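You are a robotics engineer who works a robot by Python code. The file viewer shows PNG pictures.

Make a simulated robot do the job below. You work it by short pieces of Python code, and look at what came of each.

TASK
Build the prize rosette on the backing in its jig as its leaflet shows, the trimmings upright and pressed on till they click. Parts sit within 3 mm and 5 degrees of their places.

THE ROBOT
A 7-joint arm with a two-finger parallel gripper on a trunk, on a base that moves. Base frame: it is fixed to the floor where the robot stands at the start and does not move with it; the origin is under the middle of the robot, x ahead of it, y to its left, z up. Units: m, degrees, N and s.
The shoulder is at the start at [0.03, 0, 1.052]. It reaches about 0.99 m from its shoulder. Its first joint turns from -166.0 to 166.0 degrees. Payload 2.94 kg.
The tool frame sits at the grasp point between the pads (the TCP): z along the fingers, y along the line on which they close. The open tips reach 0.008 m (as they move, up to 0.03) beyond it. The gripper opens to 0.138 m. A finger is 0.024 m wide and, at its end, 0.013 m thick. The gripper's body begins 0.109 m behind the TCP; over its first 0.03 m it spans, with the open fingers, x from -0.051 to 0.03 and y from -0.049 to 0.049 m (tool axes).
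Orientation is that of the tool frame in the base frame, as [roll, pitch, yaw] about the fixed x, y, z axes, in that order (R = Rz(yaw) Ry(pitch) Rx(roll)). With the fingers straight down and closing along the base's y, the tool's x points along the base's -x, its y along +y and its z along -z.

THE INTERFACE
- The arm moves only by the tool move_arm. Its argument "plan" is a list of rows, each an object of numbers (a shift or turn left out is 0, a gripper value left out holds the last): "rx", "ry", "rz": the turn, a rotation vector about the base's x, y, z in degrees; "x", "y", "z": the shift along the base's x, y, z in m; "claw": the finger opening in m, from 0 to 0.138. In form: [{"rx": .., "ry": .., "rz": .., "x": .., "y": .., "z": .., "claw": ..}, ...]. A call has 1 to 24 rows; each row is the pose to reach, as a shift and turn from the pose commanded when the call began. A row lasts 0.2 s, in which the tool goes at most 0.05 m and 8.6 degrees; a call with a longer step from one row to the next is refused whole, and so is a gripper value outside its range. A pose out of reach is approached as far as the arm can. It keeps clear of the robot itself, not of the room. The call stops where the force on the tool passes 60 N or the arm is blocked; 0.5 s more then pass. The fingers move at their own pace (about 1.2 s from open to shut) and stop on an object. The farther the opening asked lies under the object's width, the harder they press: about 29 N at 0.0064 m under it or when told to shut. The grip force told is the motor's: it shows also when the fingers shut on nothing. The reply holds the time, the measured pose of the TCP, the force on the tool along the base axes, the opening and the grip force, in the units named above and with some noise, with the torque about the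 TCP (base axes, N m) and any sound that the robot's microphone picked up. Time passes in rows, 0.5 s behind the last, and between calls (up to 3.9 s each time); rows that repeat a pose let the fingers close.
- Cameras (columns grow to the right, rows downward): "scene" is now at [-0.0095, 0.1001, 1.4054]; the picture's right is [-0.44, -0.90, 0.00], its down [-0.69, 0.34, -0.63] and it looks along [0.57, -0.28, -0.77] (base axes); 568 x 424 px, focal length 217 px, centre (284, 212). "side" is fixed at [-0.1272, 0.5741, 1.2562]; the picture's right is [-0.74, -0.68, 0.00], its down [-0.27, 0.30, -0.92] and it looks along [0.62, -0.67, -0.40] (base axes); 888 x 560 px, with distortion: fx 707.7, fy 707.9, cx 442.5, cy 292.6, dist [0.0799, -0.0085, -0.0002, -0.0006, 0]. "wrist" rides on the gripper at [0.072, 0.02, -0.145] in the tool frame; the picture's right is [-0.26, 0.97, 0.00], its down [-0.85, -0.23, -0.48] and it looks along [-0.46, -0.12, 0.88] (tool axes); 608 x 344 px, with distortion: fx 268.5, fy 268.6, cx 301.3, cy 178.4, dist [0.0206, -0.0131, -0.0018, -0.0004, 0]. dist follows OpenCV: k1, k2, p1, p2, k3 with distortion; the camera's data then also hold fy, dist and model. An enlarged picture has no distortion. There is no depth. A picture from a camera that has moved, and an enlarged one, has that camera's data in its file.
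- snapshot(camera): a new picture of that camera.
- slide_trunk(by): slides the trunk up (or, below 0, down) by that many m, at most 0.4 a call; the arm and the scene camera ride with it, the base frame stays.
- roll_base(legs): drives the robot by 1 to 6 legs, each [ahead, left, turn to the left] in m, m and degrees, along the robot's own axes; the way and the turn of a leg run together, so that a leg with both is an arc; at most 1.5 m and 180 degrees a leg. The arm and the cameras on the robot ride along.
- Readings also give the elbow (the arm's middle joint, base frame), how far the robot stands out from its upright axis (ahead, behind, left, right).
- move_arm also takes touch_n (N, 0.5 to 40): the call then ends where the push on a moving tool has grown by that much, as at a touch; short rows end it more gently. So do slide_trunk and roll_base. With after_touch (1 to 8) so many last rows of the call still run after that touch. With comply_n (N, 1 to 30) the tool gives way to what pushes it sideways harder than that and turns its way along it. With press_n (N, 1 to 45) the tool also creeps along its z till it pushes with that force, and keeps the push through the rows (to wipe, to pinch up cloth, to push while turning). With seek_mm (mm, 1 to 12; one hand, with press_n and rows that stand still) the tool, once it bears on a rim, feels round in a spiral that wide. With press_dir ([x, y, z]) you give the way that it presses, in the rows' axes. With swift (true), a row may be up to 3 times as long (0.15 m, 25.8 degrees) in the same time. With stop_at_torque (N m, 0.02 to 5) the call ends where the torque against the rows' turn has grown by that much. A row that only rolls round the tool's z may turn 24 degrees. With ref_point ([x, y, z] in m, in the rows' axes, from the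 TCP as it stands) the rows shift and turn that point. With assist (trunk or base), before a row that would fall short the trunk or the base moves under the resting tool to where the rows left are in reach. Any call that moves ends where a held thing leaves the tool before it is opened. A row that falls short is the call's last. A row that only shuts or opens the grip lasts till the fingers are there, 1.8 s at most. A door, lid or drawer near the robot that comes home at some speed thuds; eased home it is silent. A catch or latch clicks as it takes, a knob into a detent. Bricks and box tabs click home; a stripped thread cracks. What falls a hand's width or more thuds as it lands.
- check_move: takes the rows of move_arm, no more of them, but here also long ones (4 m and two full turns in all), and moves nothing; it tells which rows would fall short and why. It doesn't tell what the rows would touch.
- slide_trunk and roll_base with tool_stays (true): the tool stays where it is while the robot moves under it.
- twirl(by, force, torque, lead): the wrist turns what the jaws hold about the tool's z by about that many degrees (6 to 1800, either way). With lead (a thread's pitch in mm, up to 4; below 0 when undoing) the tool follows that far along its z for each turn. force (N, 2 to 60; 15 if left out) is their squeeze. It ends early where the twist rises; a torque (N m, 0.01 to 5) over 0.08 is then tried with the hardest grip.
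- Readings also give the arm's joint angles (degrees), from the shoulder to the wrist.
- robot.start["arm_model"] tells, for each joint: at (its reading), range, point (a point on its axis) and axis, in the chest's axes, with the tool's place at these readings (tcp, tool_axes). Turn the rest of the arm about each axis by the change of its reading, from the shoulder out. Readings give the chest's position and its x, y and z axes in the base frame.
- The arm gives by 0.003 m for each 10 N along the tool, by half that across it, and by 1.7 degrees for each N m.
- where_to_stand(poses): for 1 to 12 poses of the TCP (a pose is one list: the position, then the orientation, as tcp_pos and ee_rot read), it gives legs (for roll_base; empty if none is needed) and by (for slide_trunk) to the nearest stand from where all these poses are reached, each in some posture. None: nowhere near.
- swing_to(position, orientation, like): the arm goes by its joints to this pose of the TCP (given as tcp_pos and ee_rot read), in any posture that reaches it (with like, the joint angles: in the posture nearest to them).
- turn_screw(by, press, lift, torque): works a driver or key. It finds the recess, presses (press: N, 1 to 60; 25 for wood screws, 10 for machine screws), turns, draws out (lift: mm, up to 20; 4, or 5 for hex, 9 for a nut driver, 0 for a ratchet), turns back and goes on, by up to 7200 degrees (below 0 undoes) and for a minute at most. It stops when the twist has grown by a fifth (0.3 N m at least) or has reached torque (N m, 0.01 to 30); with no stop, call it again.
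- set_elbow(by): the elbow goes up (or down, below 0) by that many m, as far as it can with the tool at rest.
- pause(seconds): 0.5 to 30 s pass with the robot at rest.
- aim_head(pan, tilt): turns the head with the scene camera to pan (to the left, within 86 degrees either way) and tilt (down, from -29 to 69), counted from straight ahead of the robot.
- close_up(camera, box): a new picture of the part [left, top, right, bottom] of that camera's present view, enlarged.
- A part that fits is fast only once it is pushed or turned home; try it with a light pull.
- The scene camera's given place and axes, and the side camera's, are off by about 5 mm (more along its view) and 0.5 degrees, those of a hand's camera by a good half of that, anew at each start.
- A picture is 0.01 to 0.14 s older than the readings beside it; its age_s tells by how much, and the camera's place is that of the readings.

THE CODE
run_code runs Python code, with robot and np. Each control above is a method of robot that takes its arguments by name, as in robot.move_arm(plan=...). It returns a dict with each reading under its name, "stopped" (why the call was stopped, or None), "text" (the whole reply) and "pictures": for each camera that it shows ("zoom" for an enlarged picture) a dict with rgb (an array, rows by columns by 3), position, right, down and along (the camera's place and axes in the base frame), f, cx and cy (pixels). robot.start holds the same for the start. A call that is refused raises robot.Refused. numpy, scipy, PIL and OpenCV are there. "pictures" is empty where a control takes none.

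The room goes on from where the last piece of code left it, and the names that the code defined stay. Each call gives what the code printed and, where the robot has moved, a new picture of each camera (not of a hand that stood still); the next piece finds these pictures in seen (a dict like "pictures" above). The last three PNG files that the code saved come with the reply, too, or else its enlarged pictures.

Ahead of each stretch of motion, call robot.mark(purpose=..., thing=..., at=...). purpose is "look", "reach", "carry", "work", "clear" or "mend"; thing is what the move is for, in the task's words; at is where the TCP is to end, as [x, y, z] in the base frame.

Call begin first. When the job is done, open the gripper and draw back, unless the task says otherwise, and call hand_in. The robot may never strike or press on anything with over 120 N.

Request:
begin()

```text
The code runs in /workdir/runs/start0.
time: 0.0
tcp_pos: [0.2346, -0.2664, 1.036]
ee_rot: [179.9, 0.0, -180.0]
force: [-0.5, -0.1, 0.0]
torque: [0.02, 0.03, -0.03]
finger_gap: 0.1378
gripper_force: 0.0
joint angles: [0.3, -8.7, -47.6, 118.3, -6.9, 67.7, -44.9]
elbow: [-0.0028, -0.0257, 1.4117]
trunk travel left (down, up): [-0.272, 0.182]
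robot x, y, heading: [-0.0002, 0.0009, 0.1]
stands out: [0.285, 0.283, 0.283, 0.359]
chest position: [0.0005, 0.0005, 1.0522]
chest axes: [[1.0, 0.0, 0.0], [0.0, 1.0, 0.0], [0.0, 0.0, 1.0]]
head pan, tilt: [-26.3, 50.6]
at 0 s; pictures: scene, wrist, side
```

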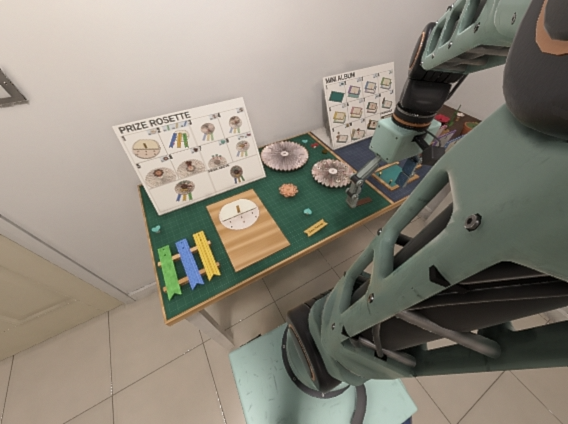

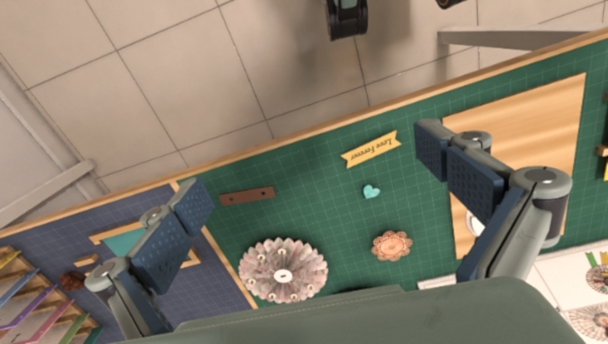

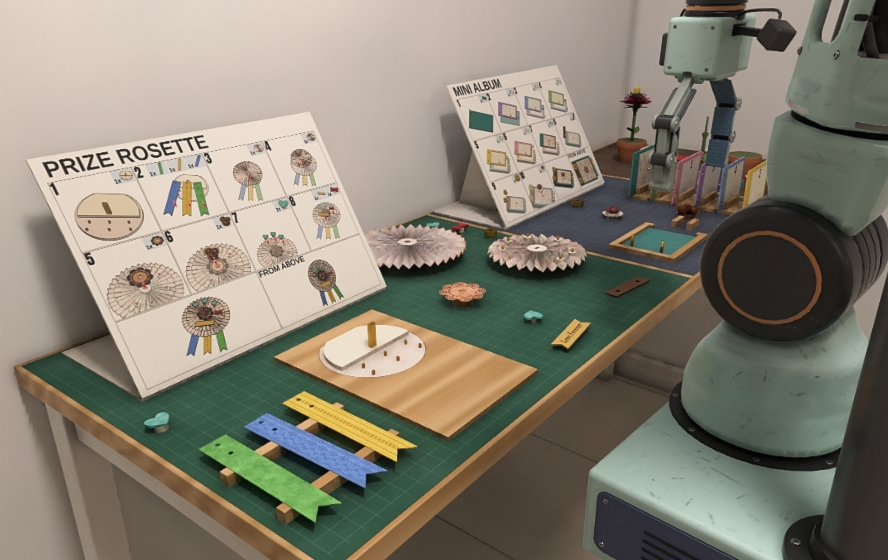

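```python
from PIL import Image
import os
print(robot.start.keys())
print(robot.start['arm_model'])
def zoom(cam,box,name,size=None):
    r=robot.close_up(camera=cam,box=box)
    p=r['pictures']['zoom']
    im=Image.fromarray(p['rgb'])
    if size: im=im.resize((int(im.width*size),int(im.height*size)),Image.LANCZOS)
    im.save(name+'.png')
    print(name,p['rgb'].shape,{k:v for k,v in p.items() if k!='rgb'})
    return p
z1=zoom('side',[20,130,220,255],'a')
z2=zoom('side',[170,110,370,235],'b')
z3=zoom('side',[70,215,270,340],'c')
```

```text
dict_keys(['stopped', 'text', 'time', 'tcp_pos', 'ee_rot', 'force', 'torque', 'finger_gap', 'gripper_force', 'joint angles', 'elbow', 'trunk travel left (down, up)', 'robot x, y, heading', 'stands out', 'chest position', 'chest axes', 'head pan, tilt', 'pictures', 'arm_model'])
{'at': [0.28, -8.69, -47.62, 118.35, -6.93, 67.69, -44.93], 'range': [[-164.0, 164.0], [-84.0, 118.0], [-147.0, 147.0], [2.0, 147.0], [-164.0, 164.0], [-115.0, 115.0], [-172.0, 172.0]], 'point': [[0.03, 0.0, -0.14], [0.03, 0.0, 0.0], [0.0137, 0.0001, 0.1068], [-0.0017, -0.0251, 0.3593], [0.0778, -0.1103, 0.3482], [0.2337, -0.2658, 0.2578], [0.2337, -0.2658, 0.1878]], 'axis': [[0.0, 0.0, -1.0], [0.005, 1.0, 0.0], [-0.1511, 0.0007, 0.9885], [0.7336, 0.6704, 0.1116], [0.6549, -0.6534, -0.3798], [0.7063, 0.7079, 0.0], [-0.0001, 0.0002, -1.0]], 'slides': [False, False, False, False, False, False, False], 'tcp': [0.2337, -0.2658, -0.0142], 'tool_axes': [[-1.0, 0.0001, 0.0001], [0.0001, 1.0, 0.0002], [-0.0001, 0.0002, -1.0]]}
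a (562, 888, 3) {'position': array([-0.1272,  0.5741,  1.2562]), 'right': array([-0.7374, -0.6754,  0.    ]), 'down': array([-0.2724,  0.2974, -0.9151]), 'along': array([ 0.6181, -0.6748, -0.4033]), 'f': 3208.1, 'cx': 1874.2, 'cy': 727.9, 'age_s': 0.038}
b (562, 888, 3) {'position': array([-0.1272,  0.5741,  1.2562]), 'right': array([-0.7374, -0.6754,  0.    ]), 'down': array([-0.2724,  0.2974, -0.9151]), 'along': array([ 0.6181, -0.6748, -0.4033]), 'f': 3188.3, 'cx': 1212.4, 'cy': 817.6, 'age_s': 0.038}
c (562, 888, 3) {'position': array([-0.1272,  0.5741,  1.2562]), 'right': array([-0.7374, -0.6754,  0.    ]), 'down': array([-0.2724,  0.2974, -0.9151]), 'along': array([ 0.6181, -0.6748, -0.4033]), 'f': 3201.8, 'cx': 1656.6, 'cy': 348.9, 'age_s': 0.038}
at 0 s; pictures: a.png, b.png, c.png
```

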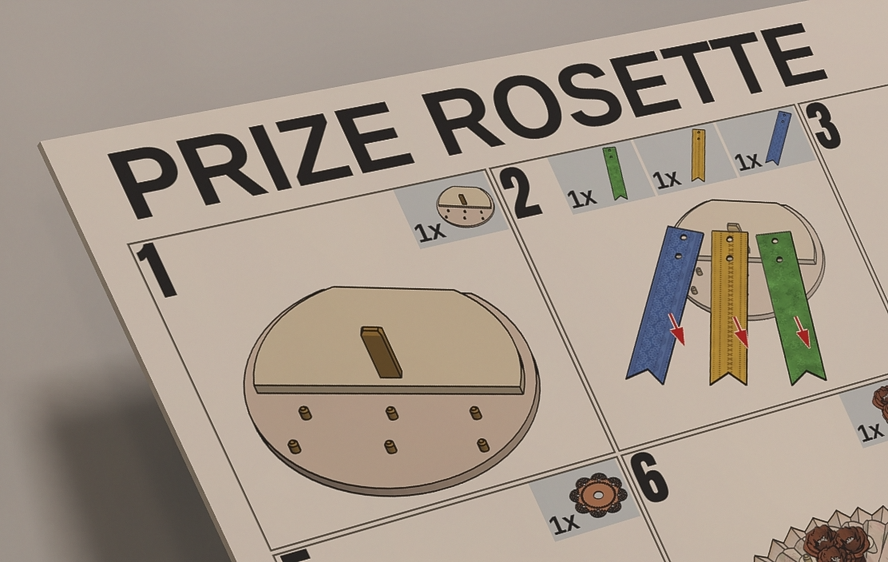

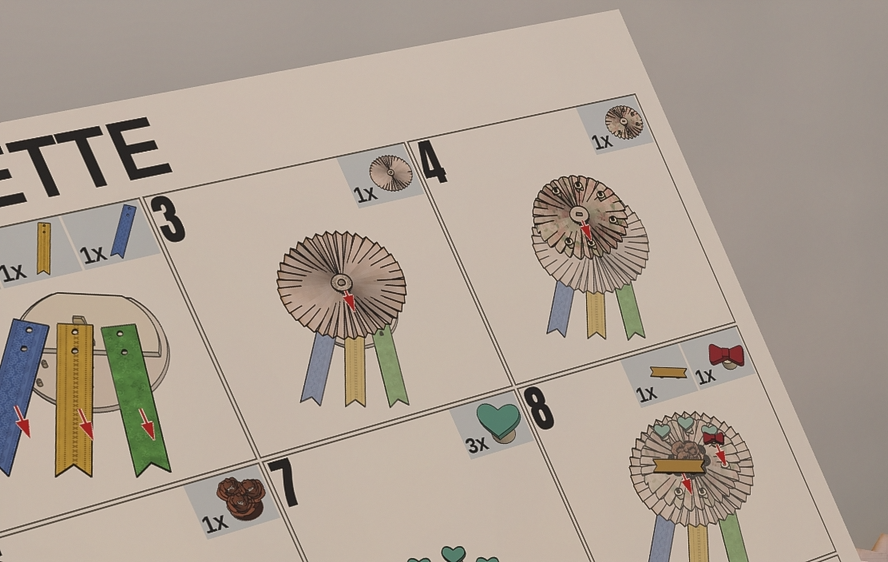

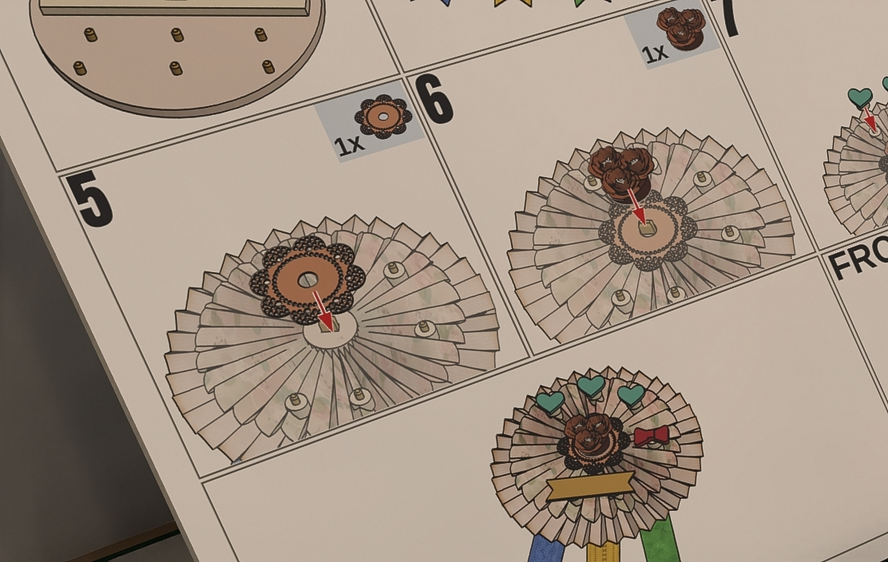

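```python
z1=zoom('side',[235,185,365,275],'a')
z2=zoom('side',[270,245,375,315],'b')
z3=zoom('side',[150,285,270,365],'c')
```

```text
a (562, 888, 3) {'position': array([-0.1272,  0.5741,  1.2562]), 'right': array([-0.7374, -0.6754,  0.    ]), 'down': array([-0.2724,  0.2974, -0.9151]), 'along': array([ 0.6181, -0.6748, -0.4033]), 'f': 4433.7, 'cx': 1331.3, 'cy': 671.6, 'age_s': 0.038}
b (562, 888, 3) {'position': array([-0.1272,  0.5741,  1.2562]), 'right': array([-0.7374, -0.6754,  0.    ]), 'down': array([-0.2724,  0.2974, -0.9151]), 'along': array([ 0.6181, -0.6748, -0.4033]), 'f': 5687.0, 'cx': 1404.4, 'cy': 382.0, 'age_s': 0.038}
c (562, 888, 3) {'position': array([-0.1272,  0.5741,  1.2562]), 'right': array([-0.7374, -0.6754,  0.    ]), 'down': array([-0.2724,  0.2974, -0.9151]), 'along': array([ 0.6181, -0.6748, -0.4033]), 'f': 5003.4, 'cx': 2069.8, 'cy': 53.5, 'age_s': 0.038}
at 0 s; pictures: a.png, b.png, c.png
```

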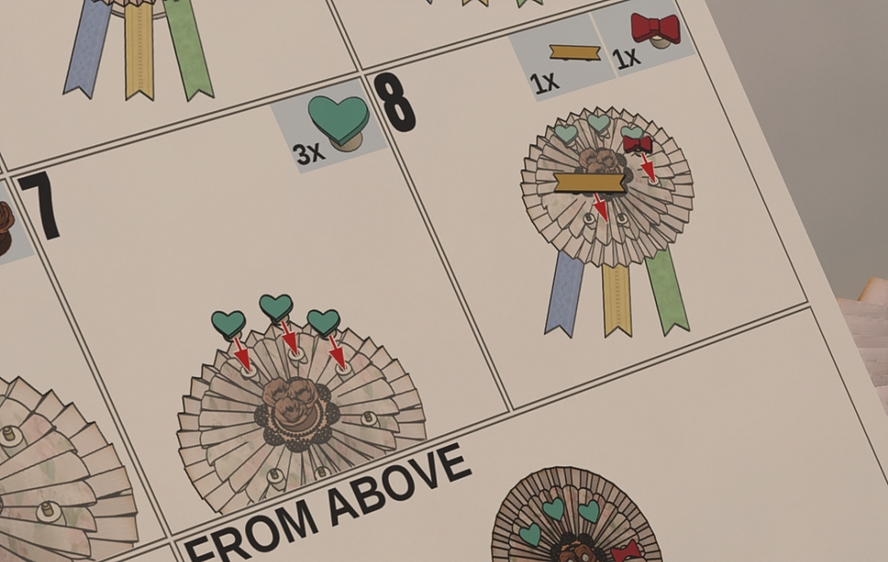

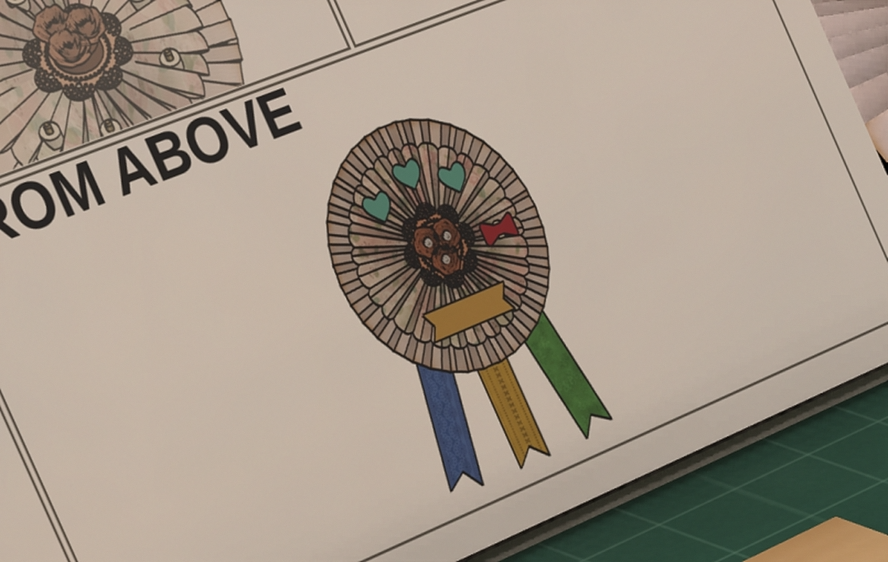

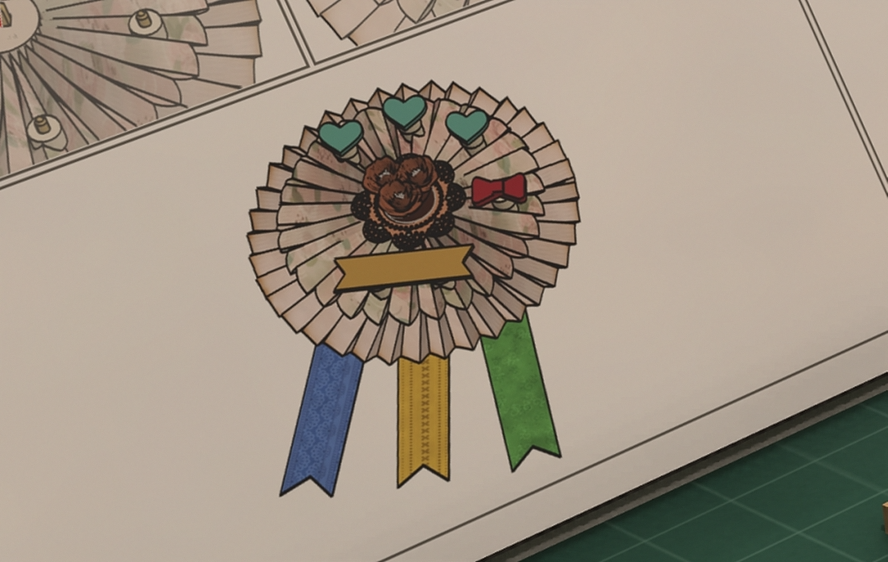

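```python
z1=zoom('side',[300,300,450,395],'a')
z2=zoom('side',[355,200,600,325],'b')
z3=zoom('side',[120,380,430,540],'c')
```

```text
a (562, 888, 3) {'position': array([-0.1272,  0.5741,  1.2562]), 'right': array([-0.7374, -0.6754,  0.    ]), 'down': array([-0.2724,  0.2974, -0.9151]), 'along': array([ 0.6181, -0.6748, -0.4033]), 'f': 4198.5, 'cx': 842.8, 'cy': -44.1, 'age_s': 0.038}
b (562, 888, 3) {'position': array([-0.1272,  0.5741,  1.2562]), 'right': array([-0.7374, -0.6754,  0.    ]), 'down': array([-0.2724,  0.2974, -0.9151]), 'along': array([ 0.6181, -0.6748, -0.4033]), 'f': 2573.0, 'cx': 317.5, 'cy': 390.2, 'age_s': 0.038}
c (562, 888, 3) {'position': array([-0.1272,  0.5741,  1.2562]), 'right': array([-0.7374, -0.6754,  0.    ]), 'down': array([-0.2724,  0.2974, -0.9151]), 'along': array([ 0.6181, -0.6748, -0.4033]), 'f': 2063.4, 'cx': 923.9, 'cy': -201.6, 'age_s': 0.038}
at 0 s; pictures: a.png, b.png, c.png
```

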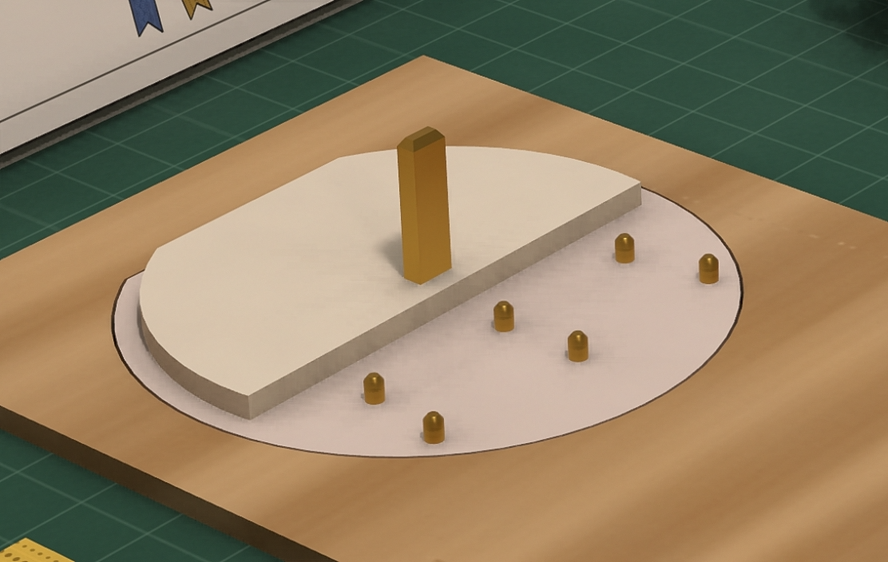

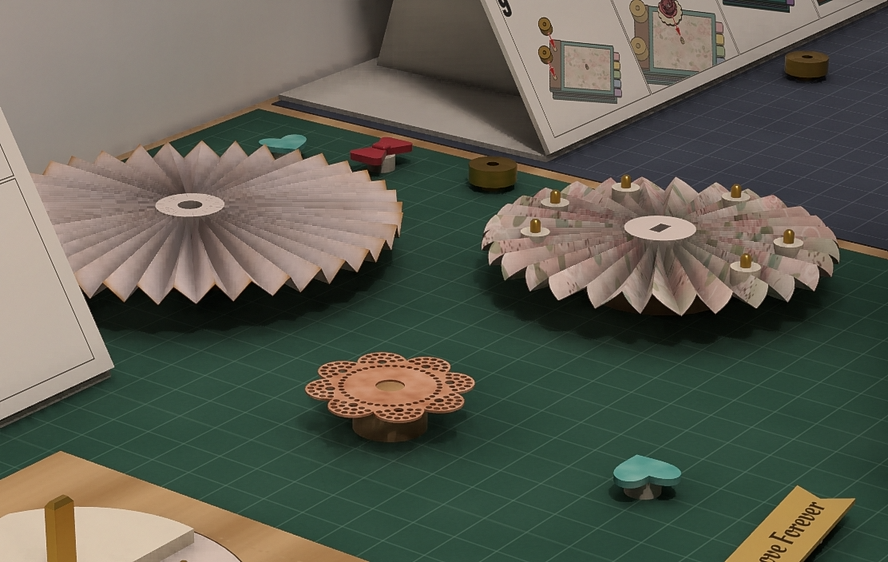

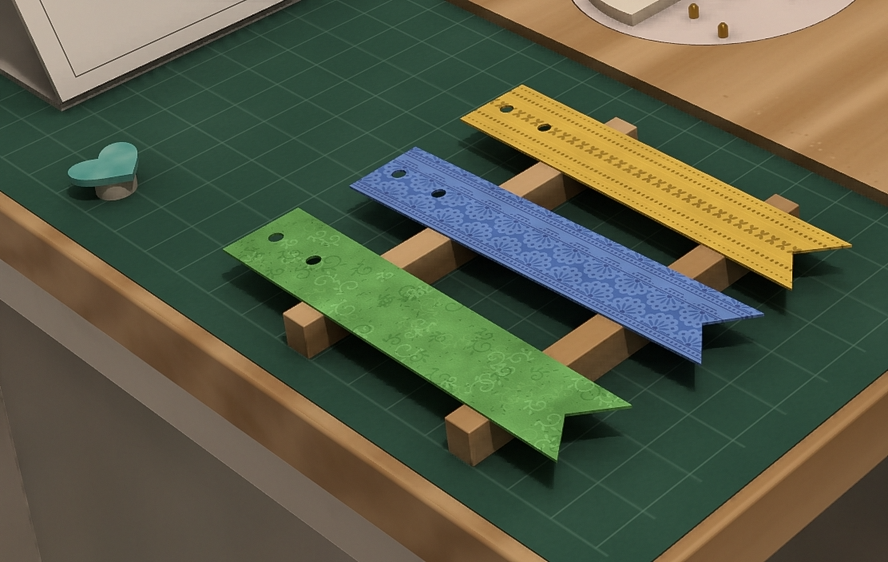

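```python
z1=zoom('side',[580,170,740,300],'a')
z2=zoom('scene',[130,170,310,310],'b')
z3=zoom('scene',[250,120,430,250],'c')
```

```text
a (562, 888, 3) {'position': array([-0.1272,  0.5741,  1.2562]), 'right': array([-0.7374, -0.6754,  0.    ]), 'down': array([-0.2724,  0.2974, -0.9151]), 'along': array([ 0.6181, -0.6748, -0.4033]), 'f': 3075.3, 'cx': -491.6, 'cy': 529.8, 'age_s': 0.038}
b (424, 568, 3) {'position': array([-0.0095,  0.1001,  1.4054]), 'right': array([-0.4438, -0.8961,  0.    ]), 'down': array([-0.6926,  0.343 , -0.6345]), 'along': array([ 0.5686, -0.2816, -0.7729]), 'f': 656.2, 'cx': 477.8, 'cy': 127.2, 'age_s': 0.027}
c (424, 568, 3) {'position': array([-0.0095,  0.1001,  1.4054]), 'right': array([-0.4438, -0.8961,  0.    ]), 'down': array([-0.6926,  0.343 , -0.6345]), 'along': array([ 0.5686, -0.2816, -0.7729]), 'f': 683.7, 'cx': 107.3, 'cy': 297.2, 'age_s': 0.027}
at 0 s; pictures: a.png, b.png, c.png
```

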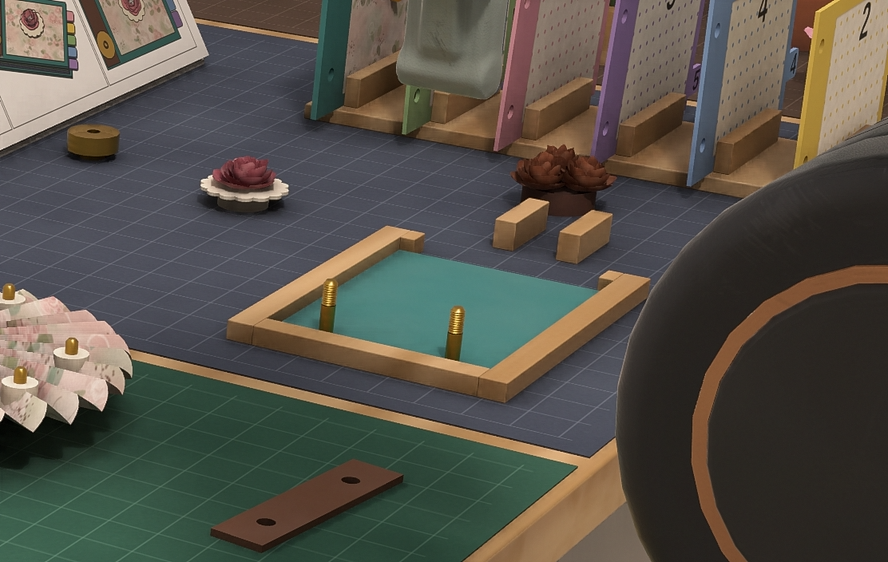

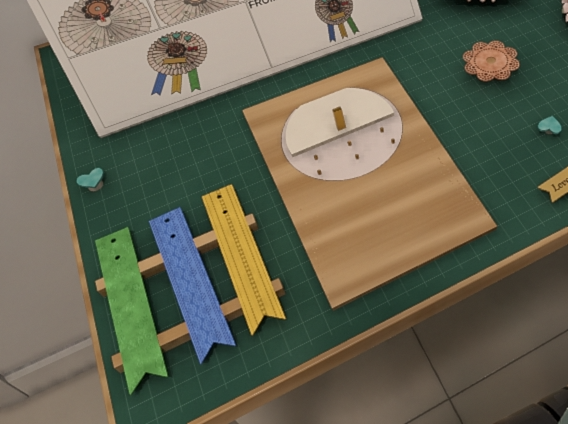

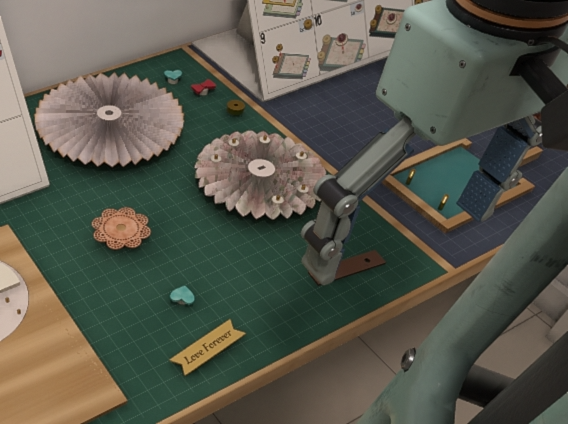

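```python
z1=zoom('wrist',[220,220,360,310],'a')
z2=zoom('wrist',[320,120,450,270],'b')
z3=zoom('wrist',[20,220,170,320],'c')
```

```text
a (346, 608, 3) {'position': array([ 0.1622, -0.2462,  1.182 ]), 'right': array([2.619e-01, 9.651e-01, 3.000e-04]), 'down': array([ 0.8491, -0.2306,  0.4753]), 'along': array([ 0.4588, -0.1242, -0.8799]), 'f': 1034.2, 'cx': 347.1, 'cy': -160.3, 'age_s': 0.049}
b (346, 608, 3) {'position': array([ 0.1622, -0.2462,  1.182 ]), 'right': array([2.619e-01, 9.651e-01, 3.000e-04]), 'down': array([ 0.8491, -0.2306,  0.4753]), 'along': array([ 0.4588, -0.1242, -0.8799]), 'f': 619.4, 'cx': 111.6, 'cy': 134.3, 'age_s': 0.049}
c (346, 608, 3) {'position': array([ 0.1622, -0.2462,  1.182 ]), 'right': array([2.619e-01, 9.651e-01, 3.000e-04]), 'down': array([ 0.8491, -0.2306,  0.4753]), 'along': array([ 0.4588, -0.1242, -0.8799]), 'f': 924.5, 'cx': 1011.4, 'cy': -143.1, 'age_s': 0.049}
at 0 s; pictures: a.png, b.png, c.png
```

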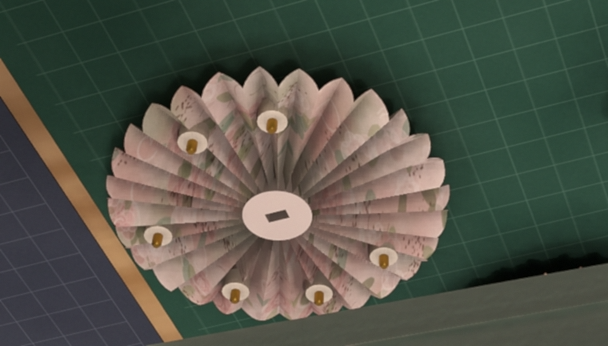

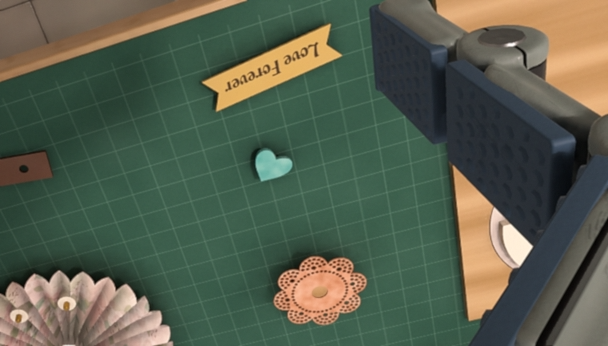

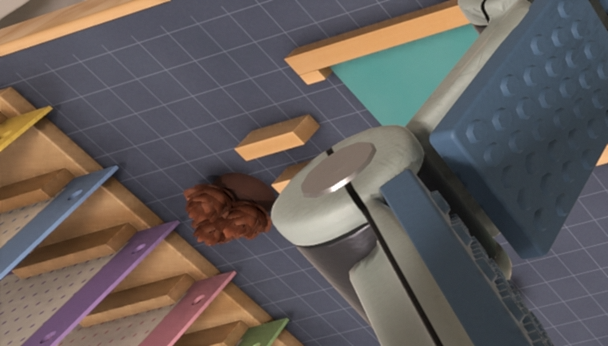

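```python
import cv2, pickle
from scipy.spatial.transform import Rotation as Rot
np.set_printoptions(precision=4,suppress=True,linewidth=150)
S0=robot.start['pictures']
for k,p in S0.items(): print(k,{a:b for a,b in p.items() if a!='rgb'})
def camR(p): return np.stack([p['right'],p['down'],p['along']],1).astype(float)
def Kof(p): return np.array([[p['f'],0,p['cx']],[0,p.get('fy',p['f']),p['cy']],[0,0,1.]])
def ray(p,u,v):
    if p.get('dist') is not None:
        x,y=cv2.undistortPoints(np.array([[[u,v]]],float),Kof(p),np.array(p['dist'],float))[0,0]
    else: x,y=(u-p['cx'])/p['f'],(v-p['cy'])/p['f']
    d=camR(p)@np.array([x,y,1.]); return np.array(p['position'],float),d/np.linalg.norm(d)
def proj(p,P):
    P=np.asarray(P,float); Q=(P.reshape(-1,3)-p['position'])@camR(p)
    x,y=Q[:,0]/Q[:,2],Q[:,1]/Q[:,2]
    if p.get('dist') is not None:
        k1,k2,p1,p2,k3=p['dist']; r2=x*x+y*y; s=1+k1*r2+k2*r2*r2+k3*r2**3
        x,y=x*s+2*p1*x*y+p2*(r2+2*x*x),y*s+p1*(r2+2*y*y)+2*p2*x*y
    return np.stack([x*p['f']+p['cx'],y*p.get('fy',p['f'])+p['cy']],-1).reshape(P.shape[:-1]+(2,))
def onz(p,u,v,z):
    o,d=ray(p,u,v); return o+d*(z-o[2])/d[2]
def tri(*obs):
    A=np.zeros((3,3));b=np.zeros(3);rs=[ray(*o) for o in obs]
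    for o,d in rs:
        M=np.eye(3)-np.outer(d,d);A+=M;b+=M@o
    X=np.linalg.solve(A,b)
    return X,[round(1000*np.linalg.norm(np.cross(X-o,d)),1) for o,d in rs]
def zoom(cam,box,name=None,size=None):
    p=robot.close_up(camera=cam,box=[int(round(b)) for b in box])['pictures']['zoom']
    if name:
        im=Image.fromarray(p['rgb'])
        if size: im=im.resize((int(im.width*size),int(im.height*size)),Image.LANCZOS)
        im.save(name+'.png')
    return p
sj=zoom('side',[265,285,545,445],'a')
cj=zoom('scene',[195,180,315,275],'b')
wj=zoom('wrist',[420,55,605,275],'c')
```

```text
scene {'position': array([-0.0095,  0.1001,  1.4054]), 'right': array([-0.4438, -0.8961,  0.    ]), 'down': array([-0.6926,  0.343 , -0.6345]), 'along': array([ 0.5686, -0.2816, -0.7729]), 'f': 216.7, 'cx': 284.0, 'cy': 212.0, 'age_s': 0.027}
wrist {'position': array([ 0.1622, -0.2462,  1.182 ]), 'right': array([0.2619, 0.9651, 0.0003]), 'down': array([ 0.8491, -0.2306,  0.4753]), 'along': array([ 0.4588, -0.1242, -0.8799]), 'f': 268.5, 'cx': 301.3, 'cy': 178.4, 'fy': 268.6, 'dist': array([ 0.0206, -0.0131, -0.0018, -0.0004,  0.    ]), 'model': 'radial', 'age_s': 0.049}
side {'position': array([-0.1272,  0.5741,  1.2562]), 'right': array([-0.7374, -0.6754,  0.    ]), 'down': array([-0.2724,  0.2974, -0.9151]), 'along': array([ 0.6181, -0.6748, -0.4033]), 'f': 707.7, 'cx': 442.5, 'cy': 292.6, 'fy': 707.9, 'dist': array([ 0.0799, -0.0085, -0.0002, -0.0006,  0.    ]), 'model': 'radial', 'age_s': 0.038}
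at 0 s; pictures: a.png, b.png, c.png
```

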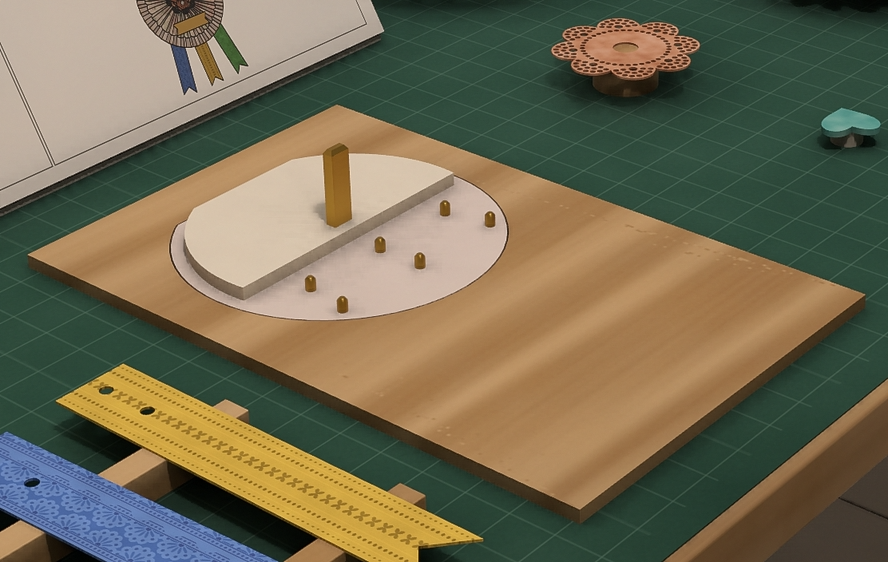

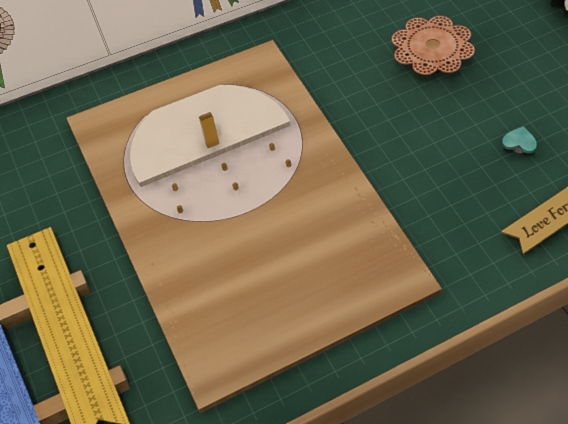

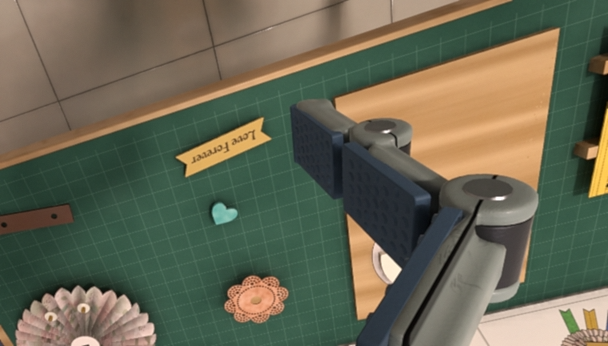

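```python
print('NL',tri((sj,580,510),(cj,198,409),(wj,559,28)))
print('NR',tri((sj,865,294),(cj,441,288),(wj,335,98)))
print('FR',tri((sj,337,105),(cj,273,40),(wj,358,320)))
print('FL',tri((sj,27,256),(cj,67,118)))
print('doily',tri((sj,625,47),(cj,432.5,44),(wj,256,300)))
print('doily',tri((sj,625,47),(wj,256,300)))
print('NL',tri((sj,580,510),(wj,559,28)))
print('NR',tri((sj,865,294),(wj,335,98)))
print('FR',tri((sj,337,105),(wj,358,320)))
print('post top',tri((sj,336,146),(cj,206,115)))
for a,b in [((310,277),(174.5,185)),((342,298),(179.5,207)),((380,238),(224,165)),((420,254),(235,184.5)),((445,202),(271.5,145)),((490,213),(288,161.5))]:
    print(tri((sj,*a),(cj,*b)))
print('yh',tri((sj,106,390),(cj,32,245)),tri((sj,147,411),(cj,41,267.5)))
```

```text
NL (array([0.2993, 0.1034, 0.804 ]), [np.float64(3.5), np.float64(7.2), np.float64(6.4)])
NR (array([ 0.3107, -0.0806,  0.8053]), [np.float64(2.5), np.float64(7.5), np.float64(6.2)])
FR (array([ 0.5979, -0.0614,  0.8059]), [np.float64(0.5), np.float64(4.9), np.float64(4.4)])
FL (array([0.5805, 0.1246, 0.8075]), [np.float64(0.7), np.float64(0.7)])
doily (array([ 0.5196, -0.1786,  0.8201]), [np.float64(1.6), np.float64(5.9), np.float64(4.5)])
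doily (array([ 0.5229, -0.1794,  0.8212]), [np.float64(1.3), np.float64(1.3)])
NL (array([0.3024, 0.0991, 0.8052]), [np.float64(2.8), np.float64(2.8)])
NR (array([ 0.314 , -0.0832,  0.8073]), [np.float64(2.4), np.float64(2.4)])
FR (array([ 0.6005, -0.0622,  0.8069]), [np.float64(1.8), np.float64(1.8)])
post top (array([0.4964, 0.0275, 0.8496]), [np.float64(1.8), np.float64(1.8)])
(array([0.47  , 0.0673, 0.8154]), [np.float64(1.6), np.float64(1.6)])
(array([0.4482, 0.0702, 0.8157]), [np.float64(1.6), np.float64(1.6)])
(array([0.4719, 0.0272, 0.8158]), [np.float64(2.1), np.float64(2.1)])
(array([0.4499, 0.026 , 0.8162]), [np.float64(2.0), np.float64(2.0)])
(array([ 0.4747, -0.013 ,  0.8157]), [np.float64(2.3), np.float64(2.3)])
(array([ 0.4535, -0.0185,  0.8158]), [np.float64(2.4), np.float64(2.4)])
yh (array([0.4587, 0.1757, 0.8195]), [np.float64(0.4), np.float64(0.4)]) (array([0.4369, 0.1742, 0.8194]), [np.float64(0.5), np.float64(0.5)])
at 0 s; pictures: none, as the robot has not moved
```

```python
g0=zoom('side',[610,60,790,210],'a')
def tiles(cam,box,tw,th):
    out=[]
    xs=np.arange(box[0],box[2],tw-10); ys=np.arange(box[1],box[3],th-8)
    W,H={'side':(888,560),'scene':(568,424),'wrist':(608,344)}[cam]
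    for x in xs:
        for y in ys:
            x0=min(x,W-tw);y0=min(y,H-th)
            out.append(zoom(cam,[x0,y0,x0+tw,y0+th]))
    return out
def ortho(ps,xr,yr,z,res,name=None,grid=0.05):
    # picture: up = +x, left = +y
    if isinstance(ps,dict): ps=[ps]
    xs=np.arange(xr[1],xr[0],-res); ys=np.arange(yr[1],yr[0],-res)
    X,Y=np.meshgrid(xs,ys,indexing='ij'); P=np.stack([X,Y,np.full_like(X,z)],-1)
    out=np.zeros(X.shape+(3,),np.uint8)
    for p in ps:
        uv=proj(p,P).astype(np.float32); h,w=p['rgb'].shape[:2]
        m=(uv[...,0]>=0)&(uv[...,0]<=w-1)&(uv[...,1]>=0)&(uv[...,1]<=h-1)
        if m.any():
            im=cv2.remap(p['rgb'],uv[...,0],uv[...,1],cv2.INTER_CUBIC); out[m]=im[m]
    raw=out.copy()
    if grid:
        for gx in np.arange(np.ceil(xr[0]/grid)*grid,xr[1],grid):
            r=int(round((xr[1]-gx)/res)); cv2.line(out,(0,r),(12,r),(255,255,0),1); cv2.putText(out,'%.3f'%gx,(14,r+4),0,0.4,(255,255,0),1)
        for gy in np.arange(np.ceil(yr[0]/grid)*grid,yr[1],grid):
            c=int(round((yr[1]-gy)/res)); cv2.line(out,(c,0),(c,12),(255,255,0),1); cv2.putText(out,'%.3f'%gy,(c-20,24),0,0.4,(255,255,0),1)
    if name: Image.fromarray(out).save(name+'.png')
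    return raw
ST0=tiles('side',[100,180,760,540],148,93)
print(len(ST0))
_=ortho(ST0,(0.25,0.80),(-0.75,0.35),0.815,0.0007,'b',0.1)
r=robot.snapshot(camera='wrist'); print(r['text'])
```

```text
25
taken
at 0 s; pictures: a.png, b.png
```

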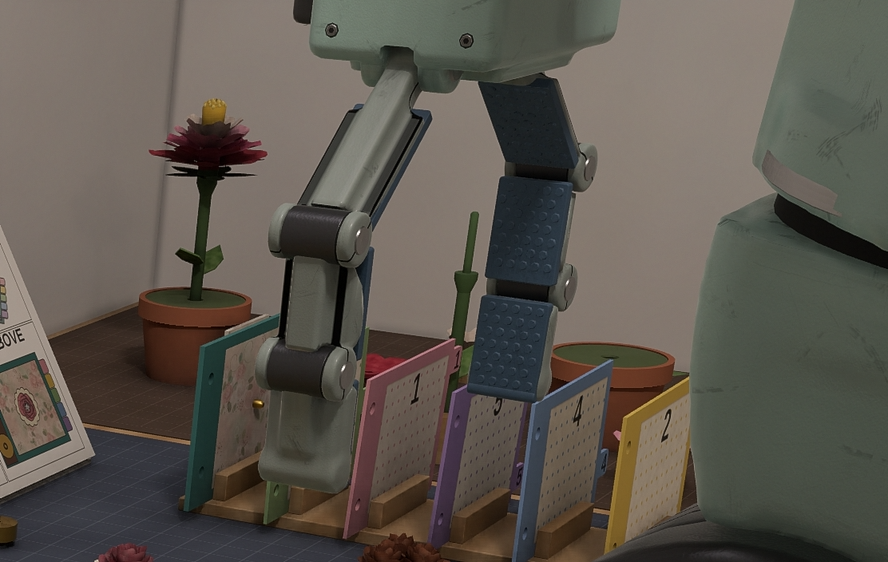

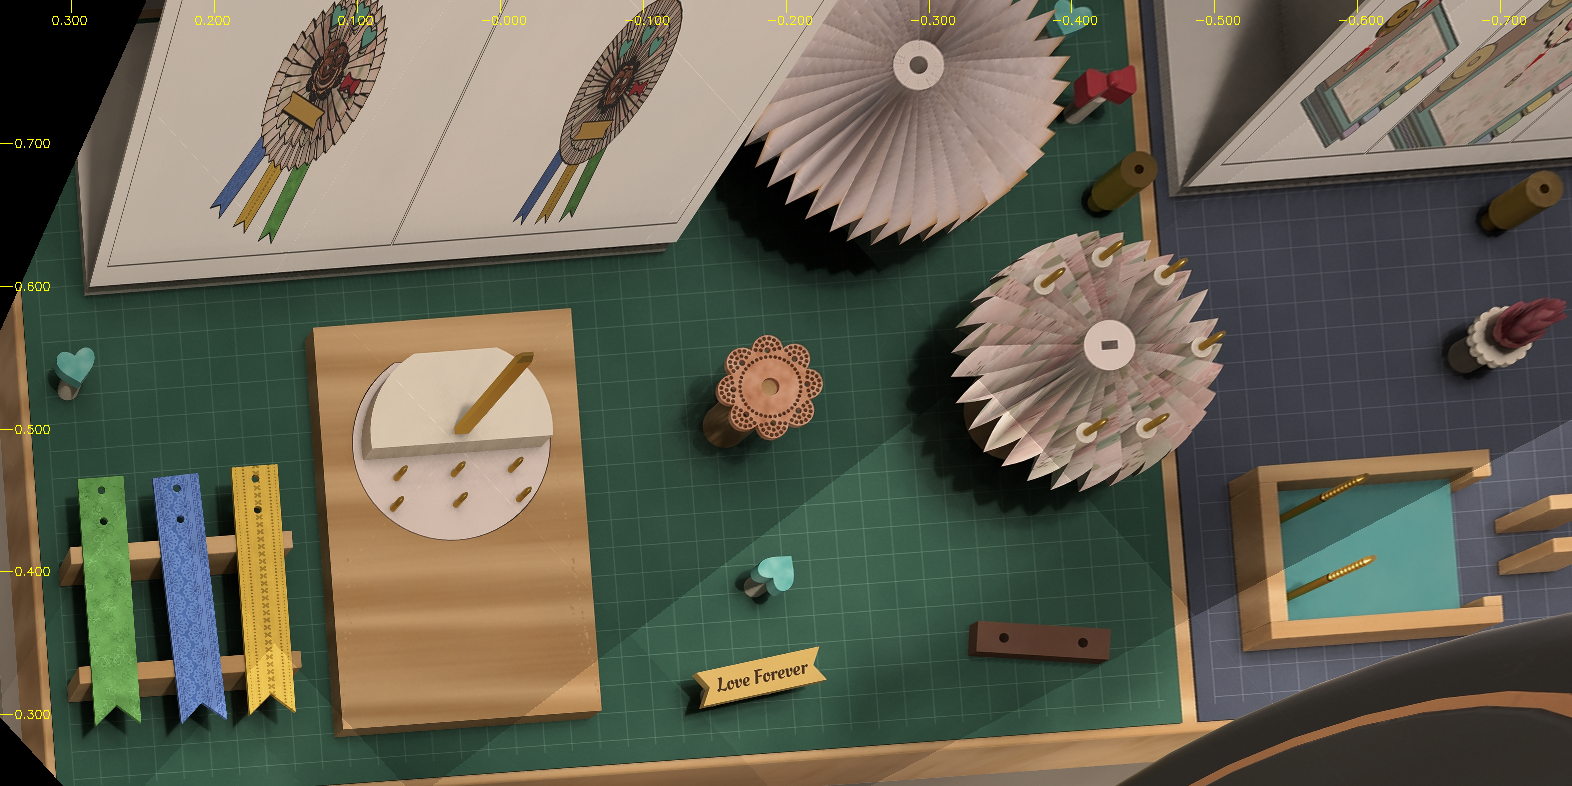

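```python
sF1=zoom('side',[355,210,485,292],'a')
sF2=zoom('side',[475,215,600,294],'b')
cF=zoom('scene',[255,125,365,205],'c',1.5)
```

```text
at 0 s; pictures: a.png, b.png, c.png
```

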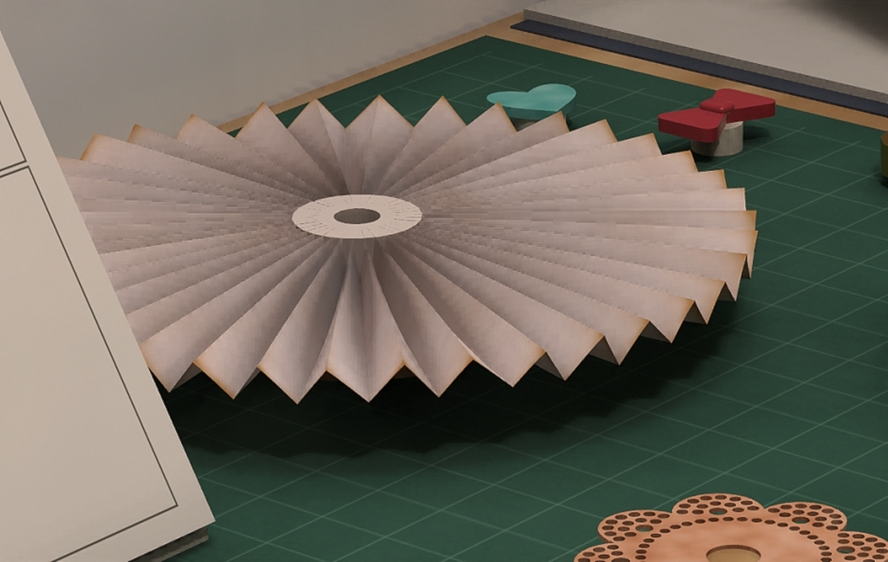

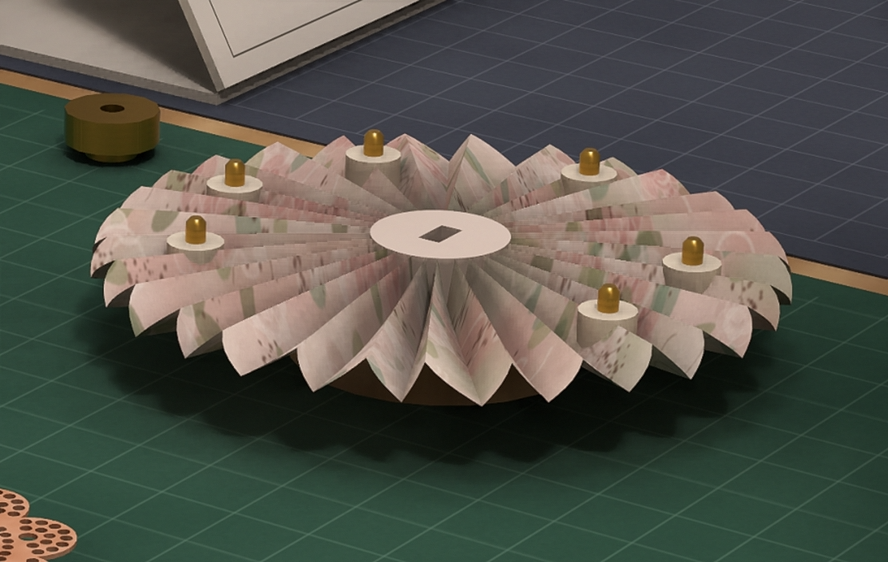

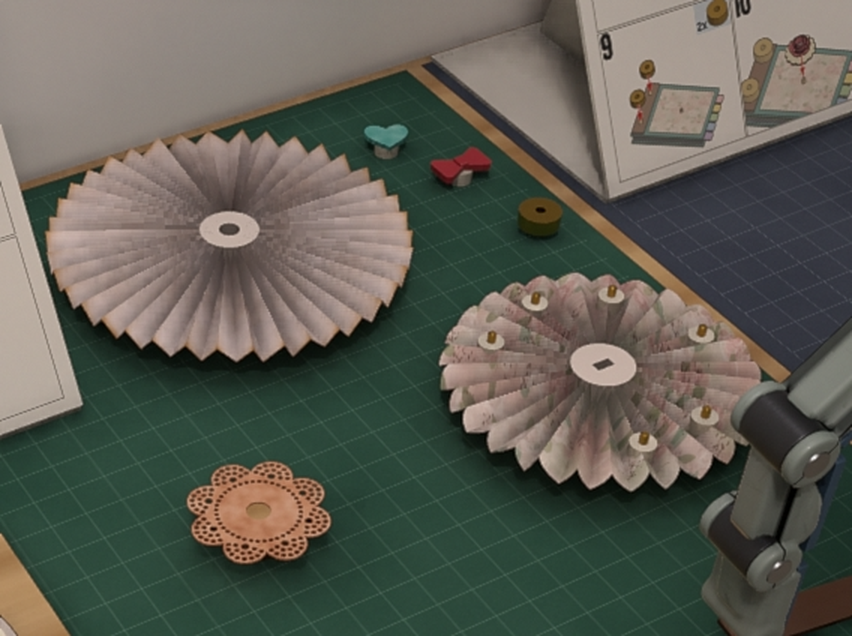

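```python
def tri(*obs):
    A=np.zeros((3,3));b=np.zeros(3);rs=[ray(*o) for o in obs]
    for o,d in rs:
        M=np.eye(3)-np.outer(d,d);A+=M;b+=M@o
    X=np.linalg.solve(A,b)
    return X,[float(round(1000*np.linalg.norm(np.cross(X-o,d)),1)) for o,d in rs]
wF=zoom('wrist',[220,220,360,310])
c=lambda u,v:(cF,u/1.5,v/1.5)
F1,e=tri((sF1,357,216),c(229.5,229.5));print('F1',F1,e)
F2,e=tri((sF2,440.5,234),c(603,364));print('F2',F2,e)
print('F2 w',tri((sF2,440.5,234),(wF,277,216)))
print('F1 rim',[np.linalg.norm(onz(sF1,u,v,F1[2])-onz(sF1,357,216,F1[2])) for u,v in [(379,95),(757,211),(692,151),(403,364),(544,350)]])
print('F2 rim',[np.linalg.norm(onz(sF2,u,v,F2[2])-onz(sF2,440.5,234,F2[2])) for u,v in [(471,134),(755,211),(425,362),(110,211)]])
print('hub1',np.linalg.norm(onz(sF1,292,216,F1[2])-onz(sF1,422,216,F1[2])),'hole',np.linalg.norm(onz(sF1,334,216,F1[2])-onz(sF1,381,216,F1[2])))
print('heart far',tri((sF1,533,99),c(387,135)))
print('bow',tri((sF1,717,103),c(461,162)))
print('nut',tri((sF2,112,108),c(541,210)))
for a,b,w in [((195,218),(492,333),(384,262)),((234,161),(536,294),(319,299)),((373,131),(612,287),(234,297)),((589,150),(703,326),(157,243)),((692,238),(707,407),(191,148)),((608,285),(645,434),(272,128))]:
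    print(tri((sF2,*a),c(*b)),tri((sF2,*a),(wF,*w)))
_=ortho(ST0,(0.40,0.85),(-0.5,-0.1),F1[2],0.0005,'b',0.05)
_=ortho(wF,(0.40,0.62),(-0.5,-0.26),F2[2],0.0003,'c',0.05)
```

```text
F1 [ 0.7174 -0.2602  0.8299] [4.0, 4.0]
F2 [ 0.522  -0.3806  0.8337] [4.9, 4.9]
F2 w (array([ 0.5277, -0.38  ,  0.836 ]), [1.1, 1.1])
F1 rim [np.float64(0.1005304634159832), np.float64(0.10465843239623668), np.float64(0.10270563080749713), np.float64(0.10701391061631405), np.float64(0.1086105847968963)]
F2 rim [np.float64(0.07589084144985775), np.float64(0.08079468970985203), np.float64(0.0852233763537787), np.float64(0.0807424634127178)]
hub1 0.03395245465085438 hole 0.012275118219924134
heart far (array([ 0.7907, -0.4066,  0.8088]), [5.5, 5.5])
bow (array([ 0.7381, -0.4281,  0.8141]), [5.6, 5.6])
nut (array([ 0.6743, -0.4448,  0.814 ]), [5.5, 5.5])
(array([ 0.5644, -0.3384,  0.8385]), [4.8, 4.8]) (array([ 0.5688, -0.3379,  0.8402]), [0.3, 0.3])
(array([ 0.5824, -0.3775,  0.8384]), [5.1, 5.1]) (array([ 0.5858, -0.3752,  0.8408]), [0.5, 0.5])
(array([ 0.5685, -0.4169,  0.8394]), [5.4, 5.4]) (array([ 0.5724, -0.4149,  0.8416]), [0.5, 0.5])
(array([ 0.5191, -0.4403,  0.8401]), [5.7, 5.7]) (array([ 0.5235, -0.4371,  0.8431]), [0.4, 0.4])
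(array([ 0.4647, -0.4022,  0.841 ]), [5.4, 5.4]) (array([ 0.4706, -0.4018,  0.8427]), [0.5, 0.5])
(array([ 0.4619, -0.3625,  0.841 ]), [5.3, 5.3]) (array([ 0.469 , -0.3638,  0.8421]), [0.7, 0.7])
at 0 s; pictures: b.png, c.png
```

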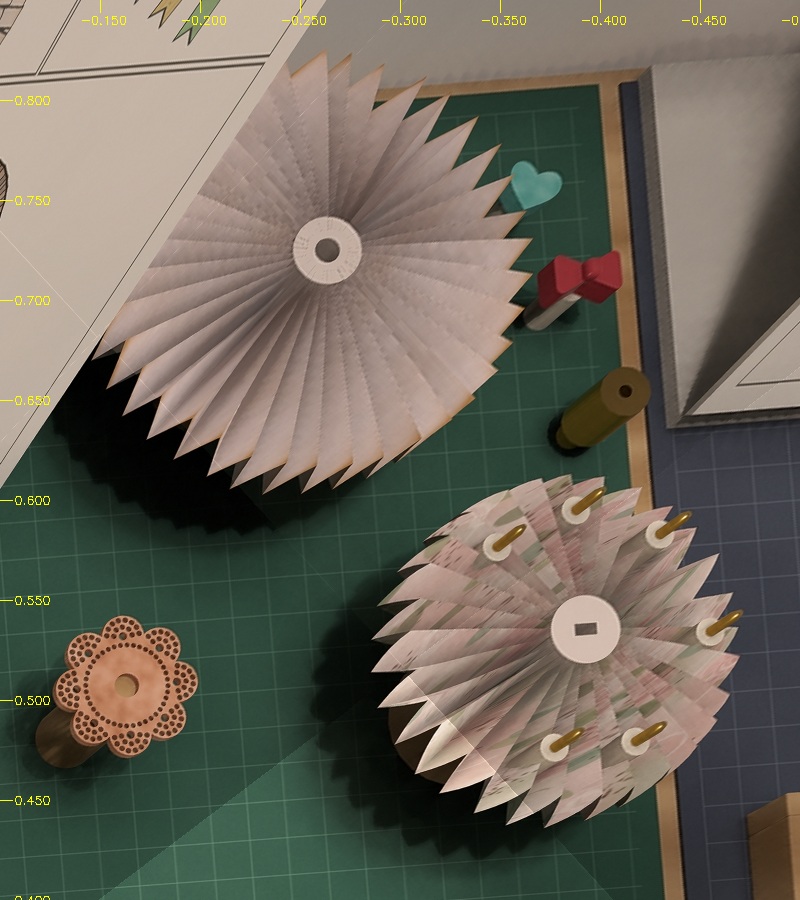

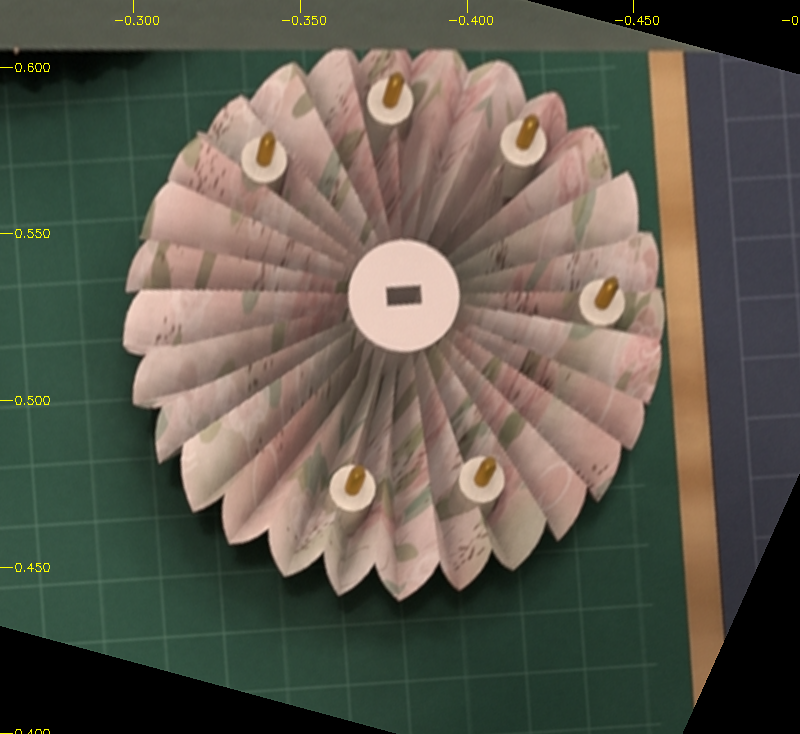

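```python
o1=ortho(ST0,(0.25,0.65),(-0.40,0.0),0.80,0.0004,'a',0.05)
WT0=tiles('wrist',[170,30,608,320],152,86)
o2=ortho(WT0,(0.25,0.65),(-0.40,0.0),0.80,0.0004,'b',0.05)
CT0=tiles('scene',[130,120,400,330],95,71)
o3=ortho(CT0,(0.20,0.90),(-0.50,0.35),0.80,0.0008,'c',0.1)
print(len(WT0),len(CT0))
```

```text
16 16
at 0 s; pictures: a.png, b.png, c.png
```

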